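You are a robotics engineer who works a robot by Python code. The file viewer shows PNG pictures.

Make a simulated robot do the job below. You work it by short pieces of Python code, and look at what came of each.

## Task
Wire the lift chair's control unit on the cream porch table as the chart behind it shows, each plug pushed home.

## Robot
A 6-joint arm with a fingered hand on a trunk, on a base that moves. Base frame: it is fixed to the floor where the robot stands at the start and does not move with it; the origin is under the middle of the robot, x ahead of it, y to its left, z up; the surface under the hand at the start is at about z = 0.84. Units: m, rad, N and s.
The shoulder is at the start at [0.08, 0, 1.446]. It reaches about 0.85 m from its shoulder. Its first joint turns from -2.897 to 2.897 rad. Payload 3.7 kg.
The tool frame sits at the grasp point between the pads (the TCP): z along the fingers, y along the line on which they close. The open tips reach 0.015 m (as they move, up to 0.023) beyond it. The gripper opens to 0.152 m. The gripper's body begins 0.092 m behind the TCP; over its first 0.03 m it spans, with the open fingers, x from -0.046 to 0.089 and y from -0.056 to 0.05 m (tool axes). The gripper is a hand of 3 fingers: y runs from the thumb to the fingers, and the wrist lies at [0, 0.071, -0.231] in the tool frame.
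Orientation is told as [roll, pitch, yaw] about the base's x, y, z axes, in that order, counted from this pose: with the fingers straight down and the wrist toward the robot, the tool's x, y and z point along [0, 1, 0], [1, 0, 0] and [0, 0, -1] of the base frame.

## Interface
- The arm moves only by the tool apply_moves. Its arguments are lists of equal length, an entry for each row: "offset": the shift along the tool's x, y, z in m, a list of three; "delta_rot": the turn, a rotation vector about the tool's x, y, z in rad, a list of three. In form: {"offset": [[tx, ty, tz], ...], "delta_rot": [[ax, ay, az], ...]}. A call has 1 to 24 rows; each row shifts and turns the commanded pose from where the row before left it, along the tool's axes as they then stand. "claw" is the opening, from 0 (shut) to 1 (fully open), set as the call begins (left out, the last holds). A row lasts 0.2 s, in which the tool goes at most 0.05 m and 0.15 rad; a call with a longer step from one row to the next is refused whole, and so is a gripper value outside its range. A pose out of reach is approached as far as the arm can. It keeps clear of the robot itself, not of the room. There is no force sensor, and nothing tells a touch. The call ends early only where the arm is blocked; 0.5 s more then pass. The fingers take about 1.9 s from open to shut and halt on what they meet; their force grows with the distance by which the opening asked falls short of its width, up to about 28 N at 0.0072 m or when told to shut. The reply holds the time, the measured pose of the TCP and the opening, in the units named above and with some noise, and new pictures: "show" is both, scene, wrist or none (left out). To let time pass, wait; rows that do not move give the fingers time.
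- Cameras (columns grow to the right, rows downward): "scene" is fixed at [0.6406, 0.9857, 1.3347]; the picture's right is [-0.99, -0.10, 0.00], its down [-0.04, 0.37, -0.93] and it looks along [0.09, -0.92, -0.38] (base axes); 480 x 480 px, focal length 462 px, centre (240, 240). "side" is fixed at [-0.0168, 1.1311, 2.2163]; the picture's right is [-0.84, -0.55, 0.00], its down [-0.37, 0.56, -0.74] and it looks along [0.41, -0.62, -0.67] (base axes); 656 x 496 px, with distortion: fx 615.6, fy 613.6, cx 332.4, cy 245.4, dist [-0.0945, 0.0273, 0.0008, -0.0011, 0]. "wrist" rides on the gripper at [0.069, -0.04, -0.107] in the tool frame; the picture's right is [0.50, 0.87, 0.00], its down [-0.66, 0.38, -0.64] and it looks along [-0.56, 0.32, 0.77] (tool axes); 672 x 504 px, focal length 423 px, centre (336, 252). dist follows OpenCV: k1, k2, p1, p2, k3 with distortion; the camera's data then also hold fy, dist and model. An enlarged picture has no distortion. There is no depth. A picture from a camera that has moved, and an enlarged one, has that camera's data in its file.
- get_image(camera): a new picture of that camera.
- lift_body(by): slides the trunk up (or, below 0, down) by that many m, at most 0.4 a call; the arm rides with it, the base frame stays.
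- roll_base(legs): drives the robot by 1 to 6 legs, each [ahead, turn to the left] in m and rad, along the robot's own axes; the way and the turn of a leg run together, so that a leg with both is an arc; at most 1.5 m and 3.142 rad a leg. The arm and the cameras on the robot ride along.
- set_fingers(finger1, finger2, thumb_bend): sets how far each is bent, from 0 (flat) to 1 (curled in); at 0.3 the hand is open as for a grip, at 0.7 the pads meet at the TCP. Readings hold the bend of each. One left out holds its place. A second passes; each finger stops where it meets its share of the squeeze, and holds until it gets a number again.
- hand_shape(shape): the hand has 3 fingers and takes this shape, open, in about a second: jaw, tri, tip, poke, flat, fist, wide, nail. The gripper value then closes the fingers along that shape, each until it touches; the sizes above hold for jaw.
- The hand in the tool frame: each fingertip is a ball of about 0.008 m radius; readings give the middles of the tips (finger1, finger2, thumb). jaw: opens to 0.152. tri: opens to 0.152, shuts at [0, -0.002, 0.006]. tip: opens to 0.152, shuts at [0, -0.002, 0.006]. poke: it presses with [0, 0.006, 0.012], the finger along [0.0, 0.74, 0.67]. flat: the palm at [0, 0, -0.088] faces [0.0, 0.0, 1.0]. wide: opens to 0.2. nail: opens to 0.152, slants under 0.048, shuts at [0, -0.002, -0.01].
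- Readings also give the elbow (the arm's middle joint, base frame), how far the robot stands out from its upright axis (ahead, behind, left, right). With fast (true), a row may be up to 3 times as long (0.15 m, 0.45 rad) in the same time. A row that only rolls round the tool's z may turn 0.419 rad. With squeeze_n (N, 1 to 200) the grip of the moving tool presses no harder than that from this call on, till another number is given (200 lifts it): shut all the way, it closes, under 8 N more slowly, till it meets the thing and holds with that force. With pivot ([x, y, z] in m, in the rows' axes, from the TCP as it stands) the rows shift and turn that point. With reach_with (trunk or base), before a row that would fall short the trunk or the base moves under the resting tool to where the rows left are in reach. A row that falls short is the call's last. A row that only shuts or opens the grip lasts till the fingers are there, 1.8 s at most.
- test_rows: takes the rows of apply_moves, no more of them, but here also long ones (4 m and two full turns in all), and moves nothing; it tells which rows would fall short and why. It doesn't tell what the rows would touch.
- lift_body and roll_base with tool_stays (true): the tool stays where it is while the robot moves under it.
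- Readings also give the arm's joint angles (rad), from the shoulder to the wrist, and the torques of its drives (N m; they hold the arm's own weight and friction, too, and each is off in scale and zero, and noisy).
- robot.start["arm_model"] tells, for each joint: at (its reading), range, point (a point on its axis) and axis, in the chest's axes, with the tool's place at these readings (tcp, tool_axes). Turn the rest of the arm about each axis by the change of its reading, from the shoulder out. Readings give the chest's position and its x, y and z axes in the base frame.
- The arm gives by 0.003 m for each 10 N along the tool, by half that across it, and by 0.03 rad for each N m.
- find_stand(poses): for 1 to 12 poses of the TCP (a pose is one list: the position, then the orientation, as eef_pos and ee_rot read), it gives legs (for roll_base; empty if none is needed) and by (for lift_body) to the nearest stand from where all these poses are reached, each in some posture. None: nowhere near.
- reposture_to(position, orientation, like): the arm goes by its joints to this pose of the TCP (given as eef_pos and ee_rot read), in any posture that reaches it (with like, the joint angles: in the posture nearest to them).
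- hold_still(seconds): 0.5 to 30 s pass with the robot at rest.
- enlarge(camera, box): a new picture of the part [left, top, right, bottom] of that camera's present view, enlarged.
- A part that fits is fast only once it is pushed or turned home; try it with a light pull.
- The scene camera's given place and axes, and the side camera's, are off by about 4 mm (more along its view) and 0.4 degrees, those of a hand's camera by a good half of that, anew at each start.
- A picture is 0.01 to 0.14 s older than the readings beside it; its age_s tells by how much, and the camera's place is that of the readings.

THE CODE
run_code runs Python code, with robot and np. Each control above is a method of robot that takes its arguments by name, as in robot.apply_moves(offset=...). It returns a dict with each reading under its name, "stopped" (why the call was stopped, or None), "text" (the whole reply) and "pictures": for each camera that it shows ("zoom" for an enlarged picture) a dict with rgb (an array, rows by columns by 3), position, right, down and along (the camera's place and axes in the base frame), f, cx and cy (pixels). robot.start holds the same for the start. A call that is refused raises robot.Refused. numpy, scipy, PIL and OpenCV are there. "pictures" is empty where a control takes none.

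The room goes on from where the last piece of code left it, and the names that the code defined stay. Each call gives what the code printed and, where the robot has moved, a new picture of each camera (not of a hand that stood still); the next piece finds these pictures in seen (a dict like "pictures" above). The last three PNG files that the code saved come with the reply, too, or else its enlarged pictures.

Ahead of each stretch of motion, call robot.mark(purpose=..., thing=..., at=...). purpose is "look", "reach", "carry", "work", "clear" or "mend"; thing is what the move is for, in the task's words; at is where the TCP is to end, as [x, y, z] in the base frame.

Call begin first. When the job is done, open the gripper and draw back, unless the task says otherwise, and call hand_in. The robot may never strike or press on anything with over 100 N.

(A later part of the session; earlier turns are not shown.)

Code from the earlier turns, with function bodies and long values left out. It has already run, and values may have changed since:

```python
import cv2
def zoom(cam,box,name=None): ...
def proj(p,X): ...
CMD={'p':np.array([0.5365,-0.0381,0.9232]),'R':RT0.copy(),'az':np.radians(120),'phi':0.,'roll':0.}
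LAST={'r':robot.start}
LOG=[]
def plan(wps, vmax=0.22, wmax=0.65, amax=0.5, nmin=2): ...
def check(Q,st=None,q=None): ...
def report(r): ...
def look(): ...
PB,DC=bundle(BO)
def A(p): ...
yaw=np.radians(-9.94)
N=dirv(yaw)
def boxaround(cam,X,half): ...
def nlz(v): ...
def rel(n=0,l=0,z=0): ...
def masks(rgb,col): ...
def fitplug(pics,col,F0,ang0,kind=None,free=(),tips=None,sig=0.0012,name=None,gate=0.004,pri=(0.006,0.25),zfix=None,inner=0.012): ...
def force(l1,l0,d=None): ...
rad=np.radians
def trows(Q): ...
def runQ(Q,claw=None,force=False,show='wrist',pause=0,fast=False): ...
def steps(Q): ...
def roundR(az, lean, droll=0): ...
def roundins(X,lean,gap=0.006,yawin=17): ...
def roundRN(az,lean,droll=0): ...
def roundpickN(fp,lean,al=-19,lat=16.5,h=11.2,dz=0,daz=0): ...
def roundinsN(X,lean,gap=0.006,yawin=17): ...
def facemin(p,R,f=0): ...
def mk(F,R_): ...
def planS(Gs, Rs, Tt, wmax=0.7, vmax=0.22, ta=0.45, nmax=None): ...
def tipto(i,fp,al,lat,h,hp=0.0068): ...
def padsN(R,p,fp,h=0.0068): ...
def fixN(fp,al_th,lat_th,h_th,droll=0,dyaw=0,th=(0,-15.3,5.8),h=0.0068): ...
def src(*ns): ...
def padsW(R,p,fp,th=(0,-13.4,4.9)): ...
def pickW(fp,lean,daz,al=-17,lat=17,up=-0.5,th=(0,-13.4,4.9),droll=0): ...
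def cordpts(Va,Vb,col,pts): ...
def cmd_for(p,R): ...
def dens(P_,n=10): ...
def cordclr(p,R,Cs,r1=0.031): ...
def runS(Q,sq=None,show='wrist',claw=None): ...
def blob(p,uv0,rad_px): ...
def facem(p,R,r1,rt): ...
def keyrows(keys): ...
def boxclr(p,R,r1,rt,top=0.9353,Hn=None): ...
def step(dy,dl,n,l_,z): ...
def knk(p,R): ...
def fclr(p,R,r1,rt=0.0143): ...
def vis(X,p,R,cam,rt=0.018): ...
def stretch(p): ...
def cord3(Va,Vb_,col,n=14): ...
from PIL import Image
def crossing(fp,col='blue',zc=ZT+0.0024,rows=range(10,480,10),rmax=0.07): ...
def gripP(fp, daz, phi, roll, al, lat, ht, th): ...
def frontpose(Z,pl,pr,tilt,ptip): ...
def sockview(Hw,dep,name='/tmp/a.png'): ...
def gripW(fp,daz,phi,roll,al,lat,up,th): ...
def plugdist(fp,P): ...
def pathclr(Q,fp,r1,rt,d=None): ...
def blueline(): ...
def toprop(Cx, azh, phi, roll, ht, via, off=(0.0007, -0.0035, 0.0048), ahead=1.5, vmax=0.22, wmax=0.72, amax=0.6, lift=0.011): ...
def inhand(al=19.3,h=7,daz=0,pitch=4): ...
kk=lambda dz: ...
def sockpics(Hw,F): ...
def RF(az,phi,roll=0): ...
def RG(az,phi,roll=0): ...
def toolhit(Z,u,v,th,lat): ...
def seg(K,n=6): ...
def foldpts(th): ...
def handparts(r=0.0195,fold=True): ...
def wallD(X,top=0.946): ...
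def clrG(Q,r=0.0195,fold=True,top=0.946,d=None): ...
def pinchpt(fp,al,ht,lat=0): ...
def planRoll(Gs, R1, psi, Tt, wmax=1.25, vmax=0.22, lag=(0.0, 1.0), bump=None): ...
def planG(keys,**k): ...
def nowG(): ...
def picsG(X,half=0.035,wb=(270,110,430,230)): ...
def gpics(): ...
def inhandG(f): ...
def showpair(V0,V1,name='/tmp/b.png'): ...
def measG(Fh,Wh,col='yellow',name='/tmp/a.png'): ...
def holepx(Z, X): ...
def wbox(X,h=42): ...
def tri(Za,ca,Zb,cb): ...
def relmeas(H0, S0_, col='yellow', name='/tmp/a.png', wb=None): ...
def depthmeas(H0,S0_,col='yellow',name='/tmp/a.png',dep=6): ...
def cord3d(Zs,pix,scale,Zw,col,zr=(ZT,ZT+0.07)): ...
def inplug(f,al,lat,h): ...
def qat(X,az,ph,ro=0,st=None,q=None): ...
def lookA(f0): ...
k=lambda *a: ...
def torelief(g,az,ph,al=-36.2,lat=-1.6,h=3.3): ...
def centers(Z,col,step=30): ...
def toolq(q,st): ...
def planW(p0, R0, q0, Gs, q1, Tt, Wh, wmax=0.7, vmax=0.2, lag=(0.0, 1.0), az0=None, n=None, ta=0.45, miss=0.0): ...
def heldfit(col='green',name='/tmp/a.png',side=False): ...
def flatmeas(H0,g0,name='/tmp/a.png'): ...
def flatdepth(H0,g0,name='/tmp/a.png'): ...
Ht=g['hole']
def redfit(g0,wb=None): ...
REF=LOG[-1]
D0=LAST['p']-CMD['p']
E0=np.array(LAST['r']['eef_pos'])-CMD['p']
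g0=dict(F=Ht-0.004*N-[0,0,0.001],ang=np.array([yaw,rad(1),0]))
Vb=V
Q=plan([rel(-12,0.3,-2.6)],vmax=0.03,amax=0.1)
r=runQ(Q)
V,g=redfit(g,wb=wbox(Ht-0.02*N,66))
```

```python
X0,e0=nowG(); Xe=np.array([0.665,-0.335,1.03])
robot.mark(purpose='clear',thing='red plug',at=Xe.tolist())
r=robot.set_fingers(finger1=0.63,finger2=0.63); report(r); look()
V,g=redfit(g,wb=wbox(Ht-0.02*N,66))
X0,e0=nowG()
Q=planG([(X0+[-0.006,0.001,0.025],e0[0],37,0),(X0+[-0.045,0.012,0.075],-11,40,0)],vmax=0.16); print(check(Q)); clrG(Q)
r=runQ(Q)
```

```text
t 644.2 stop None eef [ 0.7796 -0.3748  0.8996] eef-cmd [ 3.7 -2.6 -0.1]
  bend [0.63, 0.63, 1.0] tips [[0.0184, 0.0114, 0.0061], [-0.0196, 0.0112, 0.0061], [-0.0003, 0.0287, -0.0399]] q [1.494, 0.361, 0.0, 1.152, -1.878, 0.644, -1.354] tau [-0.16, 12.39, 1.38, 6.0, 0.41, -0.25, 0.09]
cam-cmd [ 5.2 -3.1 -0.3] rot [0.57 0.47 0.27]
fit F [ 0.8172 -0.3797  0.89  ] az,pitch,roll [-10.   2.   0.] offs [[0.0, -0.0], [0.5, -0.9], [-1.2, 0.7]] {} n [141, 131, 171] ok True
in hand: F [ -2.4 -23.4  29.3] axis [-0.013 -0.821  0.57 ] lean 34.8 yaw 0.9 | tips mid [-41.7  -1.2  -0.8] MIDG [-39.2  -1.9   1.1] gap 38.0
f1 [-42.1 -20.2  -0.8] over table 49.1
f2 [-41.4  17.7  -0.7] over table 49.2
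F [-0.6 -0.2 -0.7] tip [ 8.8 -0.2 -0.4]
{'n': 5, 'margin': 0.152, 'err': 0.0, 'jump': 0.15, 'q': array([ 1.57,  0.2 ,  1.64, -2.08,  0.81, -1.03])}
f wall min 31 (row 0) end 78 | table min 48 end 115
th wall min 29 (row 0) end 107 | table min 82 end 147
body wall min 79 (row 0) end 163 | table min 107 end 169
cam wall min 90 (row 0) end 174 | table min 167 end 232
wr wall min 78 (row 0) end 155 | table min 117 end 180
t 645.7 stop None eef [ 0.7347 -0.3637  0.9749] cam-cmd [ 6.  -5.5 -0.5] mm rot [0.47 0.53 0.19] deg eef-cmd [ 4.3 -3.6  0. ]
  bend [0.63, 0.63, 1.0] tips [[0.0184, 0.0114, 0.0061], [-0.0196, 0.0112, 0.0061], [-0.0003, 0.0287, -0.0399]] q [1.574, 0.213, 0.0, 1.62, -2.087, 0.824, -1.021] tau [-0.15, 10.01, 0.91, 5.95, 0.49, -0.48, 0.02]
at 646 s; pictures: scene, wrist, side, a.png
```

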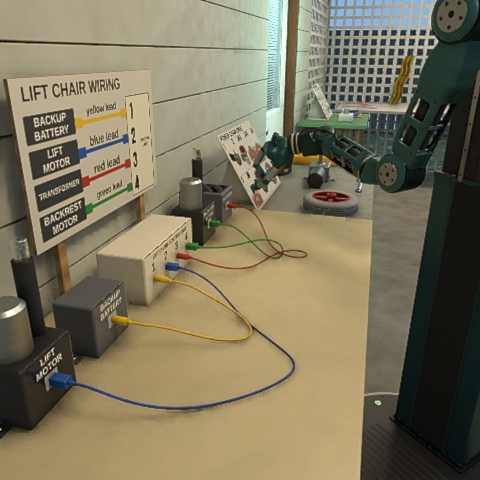

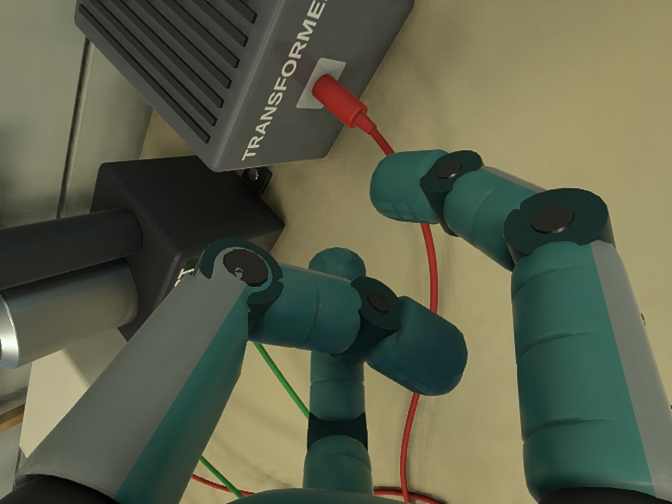

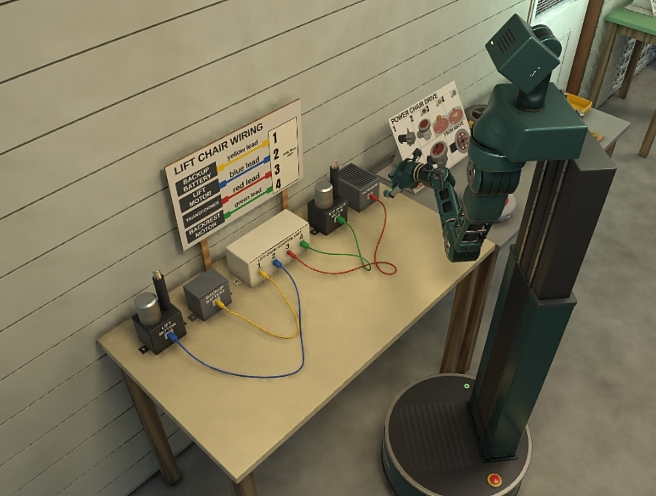

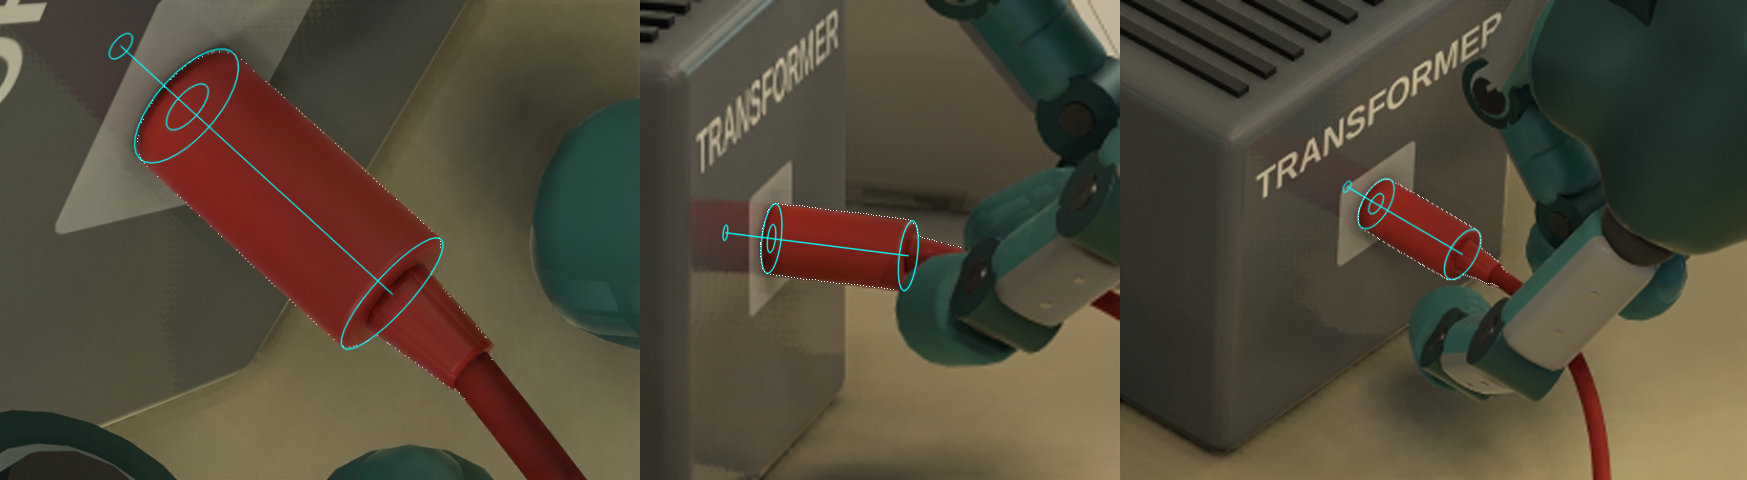

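```python
names=[('s1','yellow'),('s2','blue'),('s3','red'),('s4','green'),('bb','yellow'),('lm','blue'),('tr','red'),('bm','green')]
tiles={'scene':[],'side':[]}
for nm,col in names:
    S=PB[nm]; Vv=[zoom(c,boxaround(c,S-0.012*N,0.03)) for c in ('scene','side')]
    f=fitplug(Vv,col,S,(yaw,0,0),pri=(0.004,np.array([0.1,0.1,0.05])),inner=0.006); print(nm,col,'F-socket',nlz(f['F']-S).round(1))
    for c,Z in zip(('scene','side'),Vv):
        im=Z['rgb']; h,w=im.shape[:2]; im=im[:,(w-min(h,w))//2:(w+min(h,w))//2]; im=cv2.resize(im,(440,440),interpolation=cv2.INTER_CUBIC); cv2.putText(im,nm,(8,30),0,1,(255,255,255),2); tiles[c].append(im)
for c,n_ in (('scene','a'),('side','b')): Image.fromarray(np.vstack([np.hstack(tiles[c][:4]),np.hstack(tiles[c][4:])])).save('/tmp/%s.png'%n_)
Zb=zoom('side',(110,90,450,400),'/tmp/c.png')
```

```text
fit F [0.9077 0.1299 0.8879] az,pitch,roll [-10.1   4.1   0. ] offs [[0.0, -0.0], [-0.1, 0.1]] {} n [138, 182] ok True
s1 yellow F-socket [-0.3  0.4 -0. ]
fit F [0.8975 0.0712 0.8883] az,pitch,roll [-9.9  0.4  1.1] offs [[0.0, -0.0], [-0.3, 0.2]] {} n [138, 136] ok True
s2 blue F-socket [-0.2  0.9  0.4]
fit F [0.8867 0.0111 0.8877] az,pitch,roll [-9.5  2.4 -0. ] offs [[-0.0, -0.0], [0.1, 0.1]] {} n [158, 181] ok True
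s3 red F-socket [-0.4 -0.1 -0.2]
fit F [ 0.8766 -0.0477  0.8881] az,pitch,roll [-10.   -0.5  -2.3] offs [[0.0, -0.0], [-0.2, 0.2]] {} n [158, 132] ok True
s4 green F-socket [-0.1  0.6  0.2]
fit F [0.9372 0.2974 0.8879] az,pitch,roll [-9.7  2.3  0. ] offs [[0.0, -0.0], [-0.1, 0.1]] {} n [144, 190] ok True
bb yellow F-socket [-0.1  0.1 -0. ]
fit F [0.9658 0.4668 0.8893] az,pitch,roll [-9.5  0.2 -1.3] offs [[0.0, -0.0], [-0.6, 0.5]] {} n [149, 145] ok True
lm blue F-socket [-1.2  1.4  1.4]
fit F [ 0.8181 -0.3839  0.8875] az,pitch,roll [-11.    1.2  -0. ] offs [[0.0, -0.0], [-0.1, 0.1]] {} n [160, 172] ok True
tr red F-socket [ 0.2 -0.2 -0.4]
fit F [ 0.8474 -0.2159  0.8879] az,pitch,roll [-9.4 -0.6 -1.9] offs [[0.0, -0.0], [-0.2, 0.0]] {} n [138, 195] ok True
bm green F-socket [0.1 0.1 0.1]
at 646 s; pictures: a.png, b.png, c.png
```

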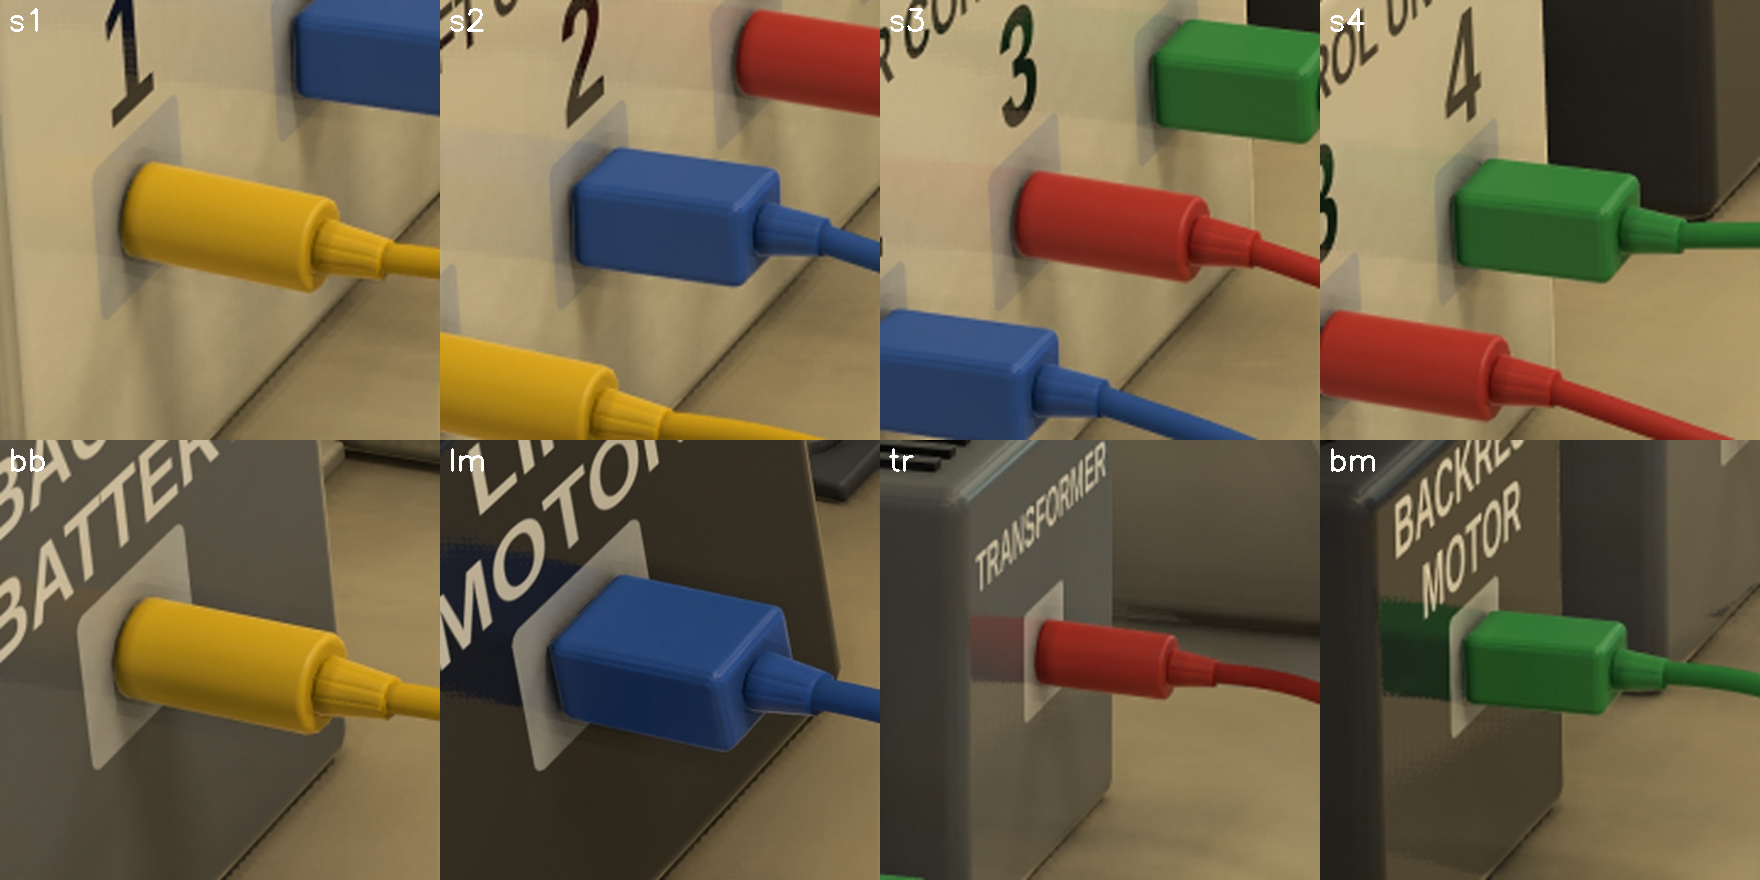

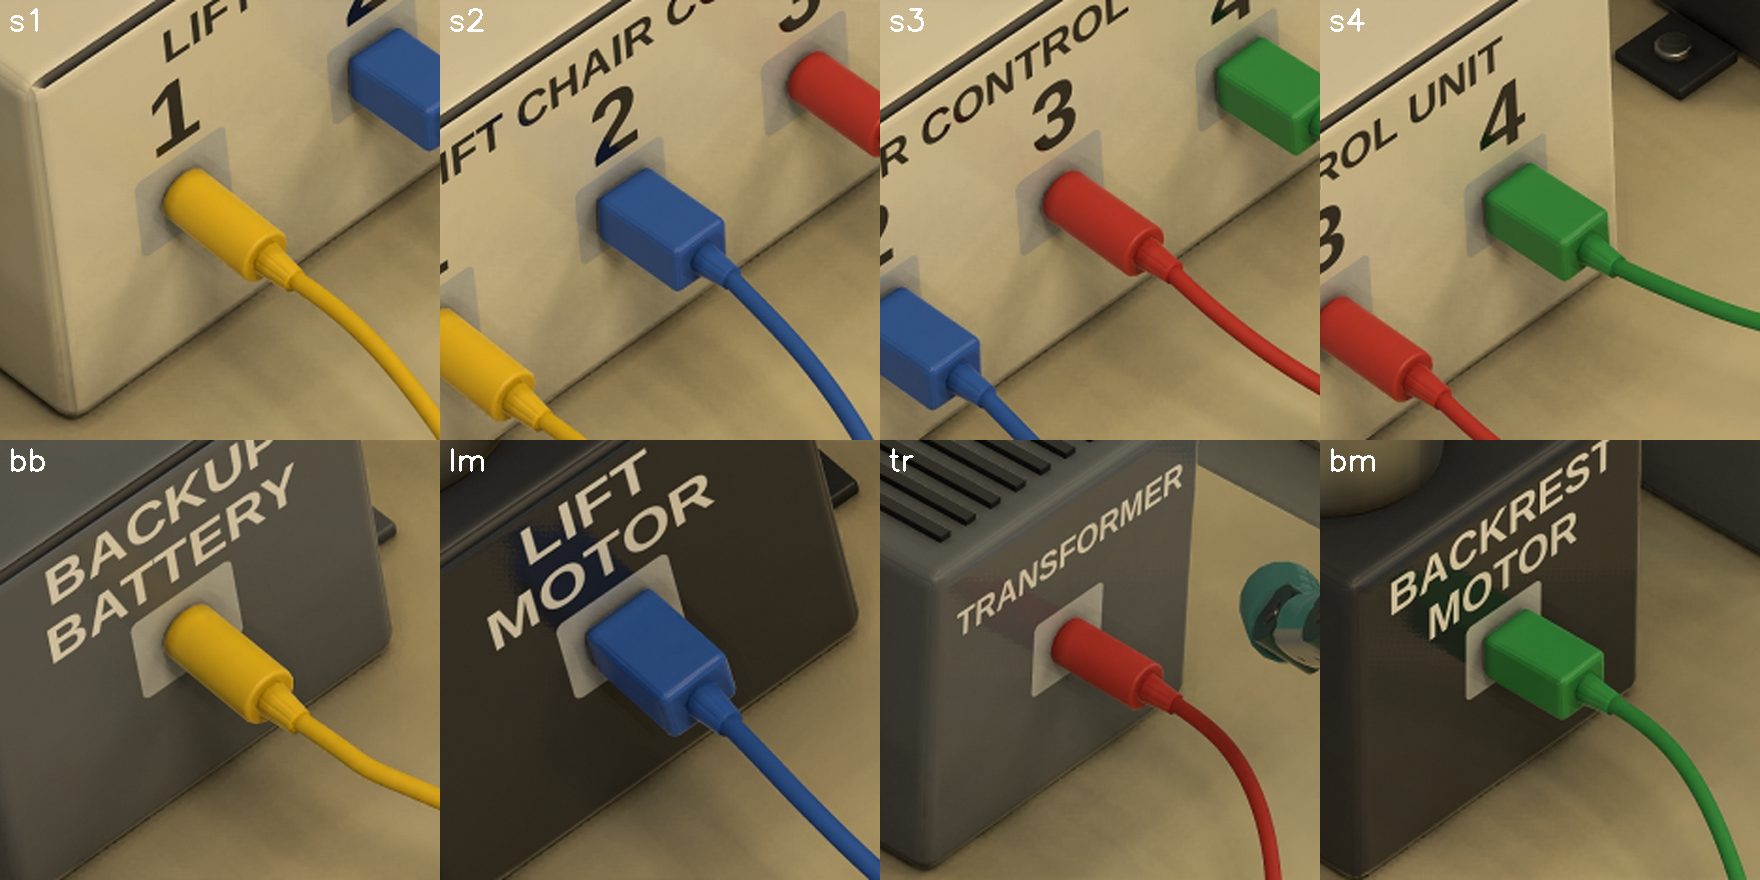

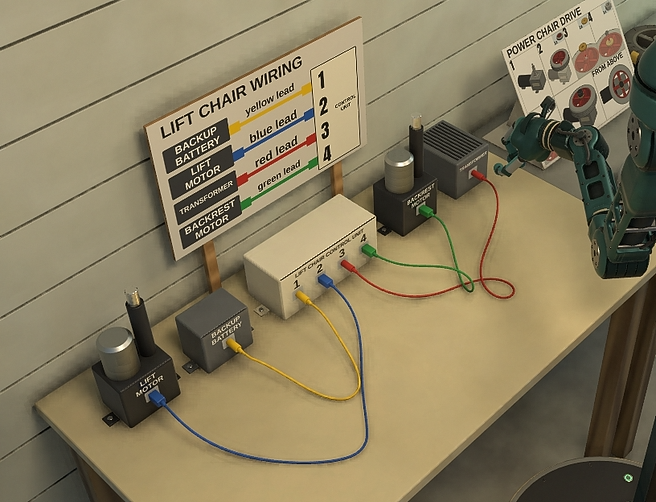

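```python
for nm,col in (('s2','blue'),('s4','green'),('bm','green'),('lm','blue')):
    S=PB[nm]; Vv=[zoom(c,boxaround(c,S-0.012*N,0.03)) for c in ('scene','side')]
    f=fitplug(Vv,col,S,(yaw,0,0),pri=(0.004,np.array([0.1,0.1,0.05])),inner=0.006); e=nlz(f['F']-S)
    # gap along the socket's axis as seen by the scene camera (the plug is on that axis)
    p=A(Vv[0]); u=np.array(proj(p,f['F'])); ds=np.arange(-0.003,0.01,0.00005); er=[np.linalg.norm(np.array(proj(p,S-d_*N))-u) for d_ in ds]; print(nm,'gap %.2f mm'%(ds[int(np.argmin(er))]*1000))
S=PB['lm']; Z=zoom('scene',boxaround('scene',S-0.004*N,0.018)); Image.fromarray(cv2.resize(stretch(Z),(800,800),interpolation=cv2.INTER_CUBIC)).save('/tmp/a.png')
```

```text
fit F [0.8976 0.071  0.8882] az,pitch,roll [-10.    0.3   1.1] offs [[0.0, -0.0], [-0.3, 0.2]] {} n [139, 136] ok True
s2 gap -0.20 mm
fit F [ 0.8765 -0.0473  0.8883] az,pitch,roll [-10.   -0.5  -2. ] offs [[0.0, -0.0], [-0.3, 0.3]] {} n [157, 132] ok True
s4 gap -0.05 mm
fit F [ 0.8474 -0.216   0.8879] az,pitch,roll [-9.7 -0.6 -2. ] offs [[0.0, -0.0], [-0.2, 0.0]] {} n [138, 195] ok True
bm gap -0.10 mm
fit F [0.9658 0.4668 0.8893] az,pitch,roll [-9.5  0.2 -1.3] offs [[0.0, -0.0], [-0.6, 0.5]] {} n [150, 145] ok True
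lm gap -0.10 mm
at 646 s; pictures: a.png
```

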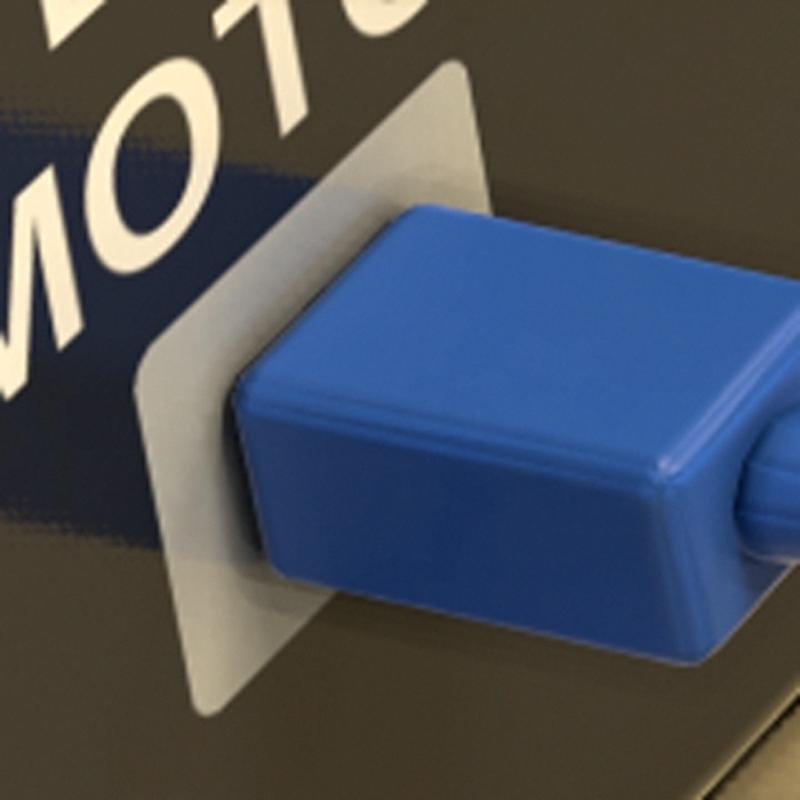

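```python
X0,e0=nowG()
Q=planG([(np.array([0.665,-0.32,1.04]),-20,45,0)],vmax=0.10,amax=0.2); print(check(Q),steps(Q)); t_=trows(Q)['text']; print(t_); assert 'every row' in t_
robot.mark(purpose='clear',thing='control unit and leads',at=Q[-1][:3].tolist())
r=runQ(Q,claw=1.0); print(r['opening'],r['shape'])
Zb=zoom('side',(110,90,500,400),'/tmp/c.png')
```

```text
{'n': 9, 'margin': 0.14, 'err': 0.0, 'jump': 0.09, 'q': array([ 1.59, -0.06,  2.17, -2.33,  0.82, -0.68])} (np.float64(0.018), np.float64(0.029))
every row is in reach
fingertips at the last pose, as now bent (base frame): [[0.655, -0.335, 1.039], [0.668, -0.299, 1.039], [0.619, -0.302, 1.059]]
t 647.9 stop None eef [ 0.6659 -0.3176  1.0506] cam-cmd [ 5.6 -5.6  0. ] mm rot [ 0.49  0.5  -0.15] deg eef-cmd [ 5.4 -2.6  0. ]
  bend [0.3, 0.3, 0.3] tips [[0.073, 0.042, 0.0061], [-0.0726, 0.0422, 0.006], [0.0003, -0.0841, 0.006]] q [1.595, -0.044, 0.0, 2.168, -2.339, 0.836, -0.66] tau [-1.11, 5.5, 0.9, 5.97, 0.24, -0.75, 0.11]
0.1504 jaw
at 648 s; pictures: scene, wrist, side, c.png
```

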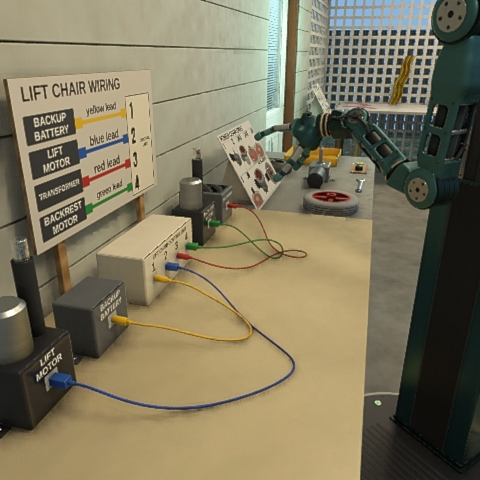

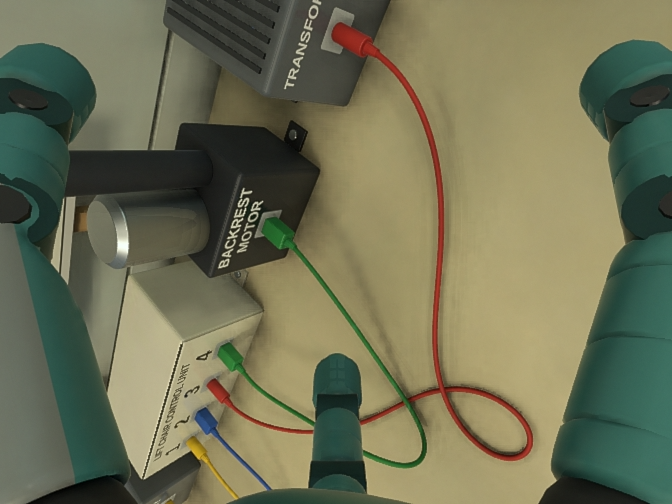

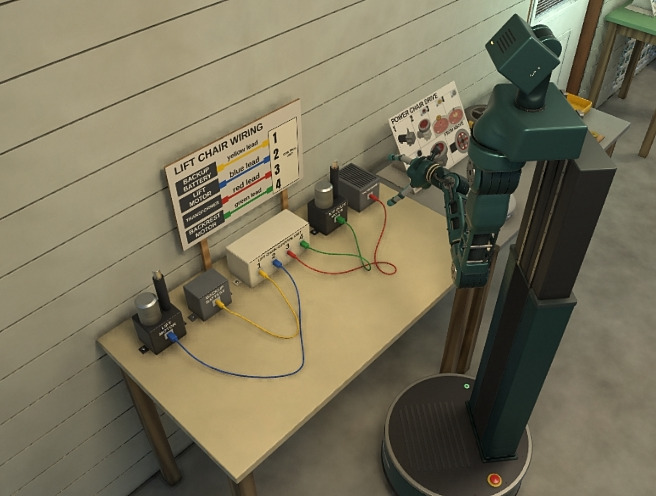

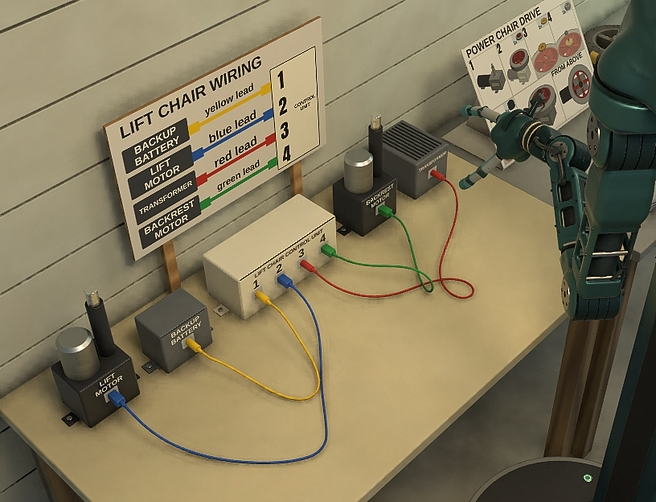

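Request:
hand_in()

```text
Handed in.
```

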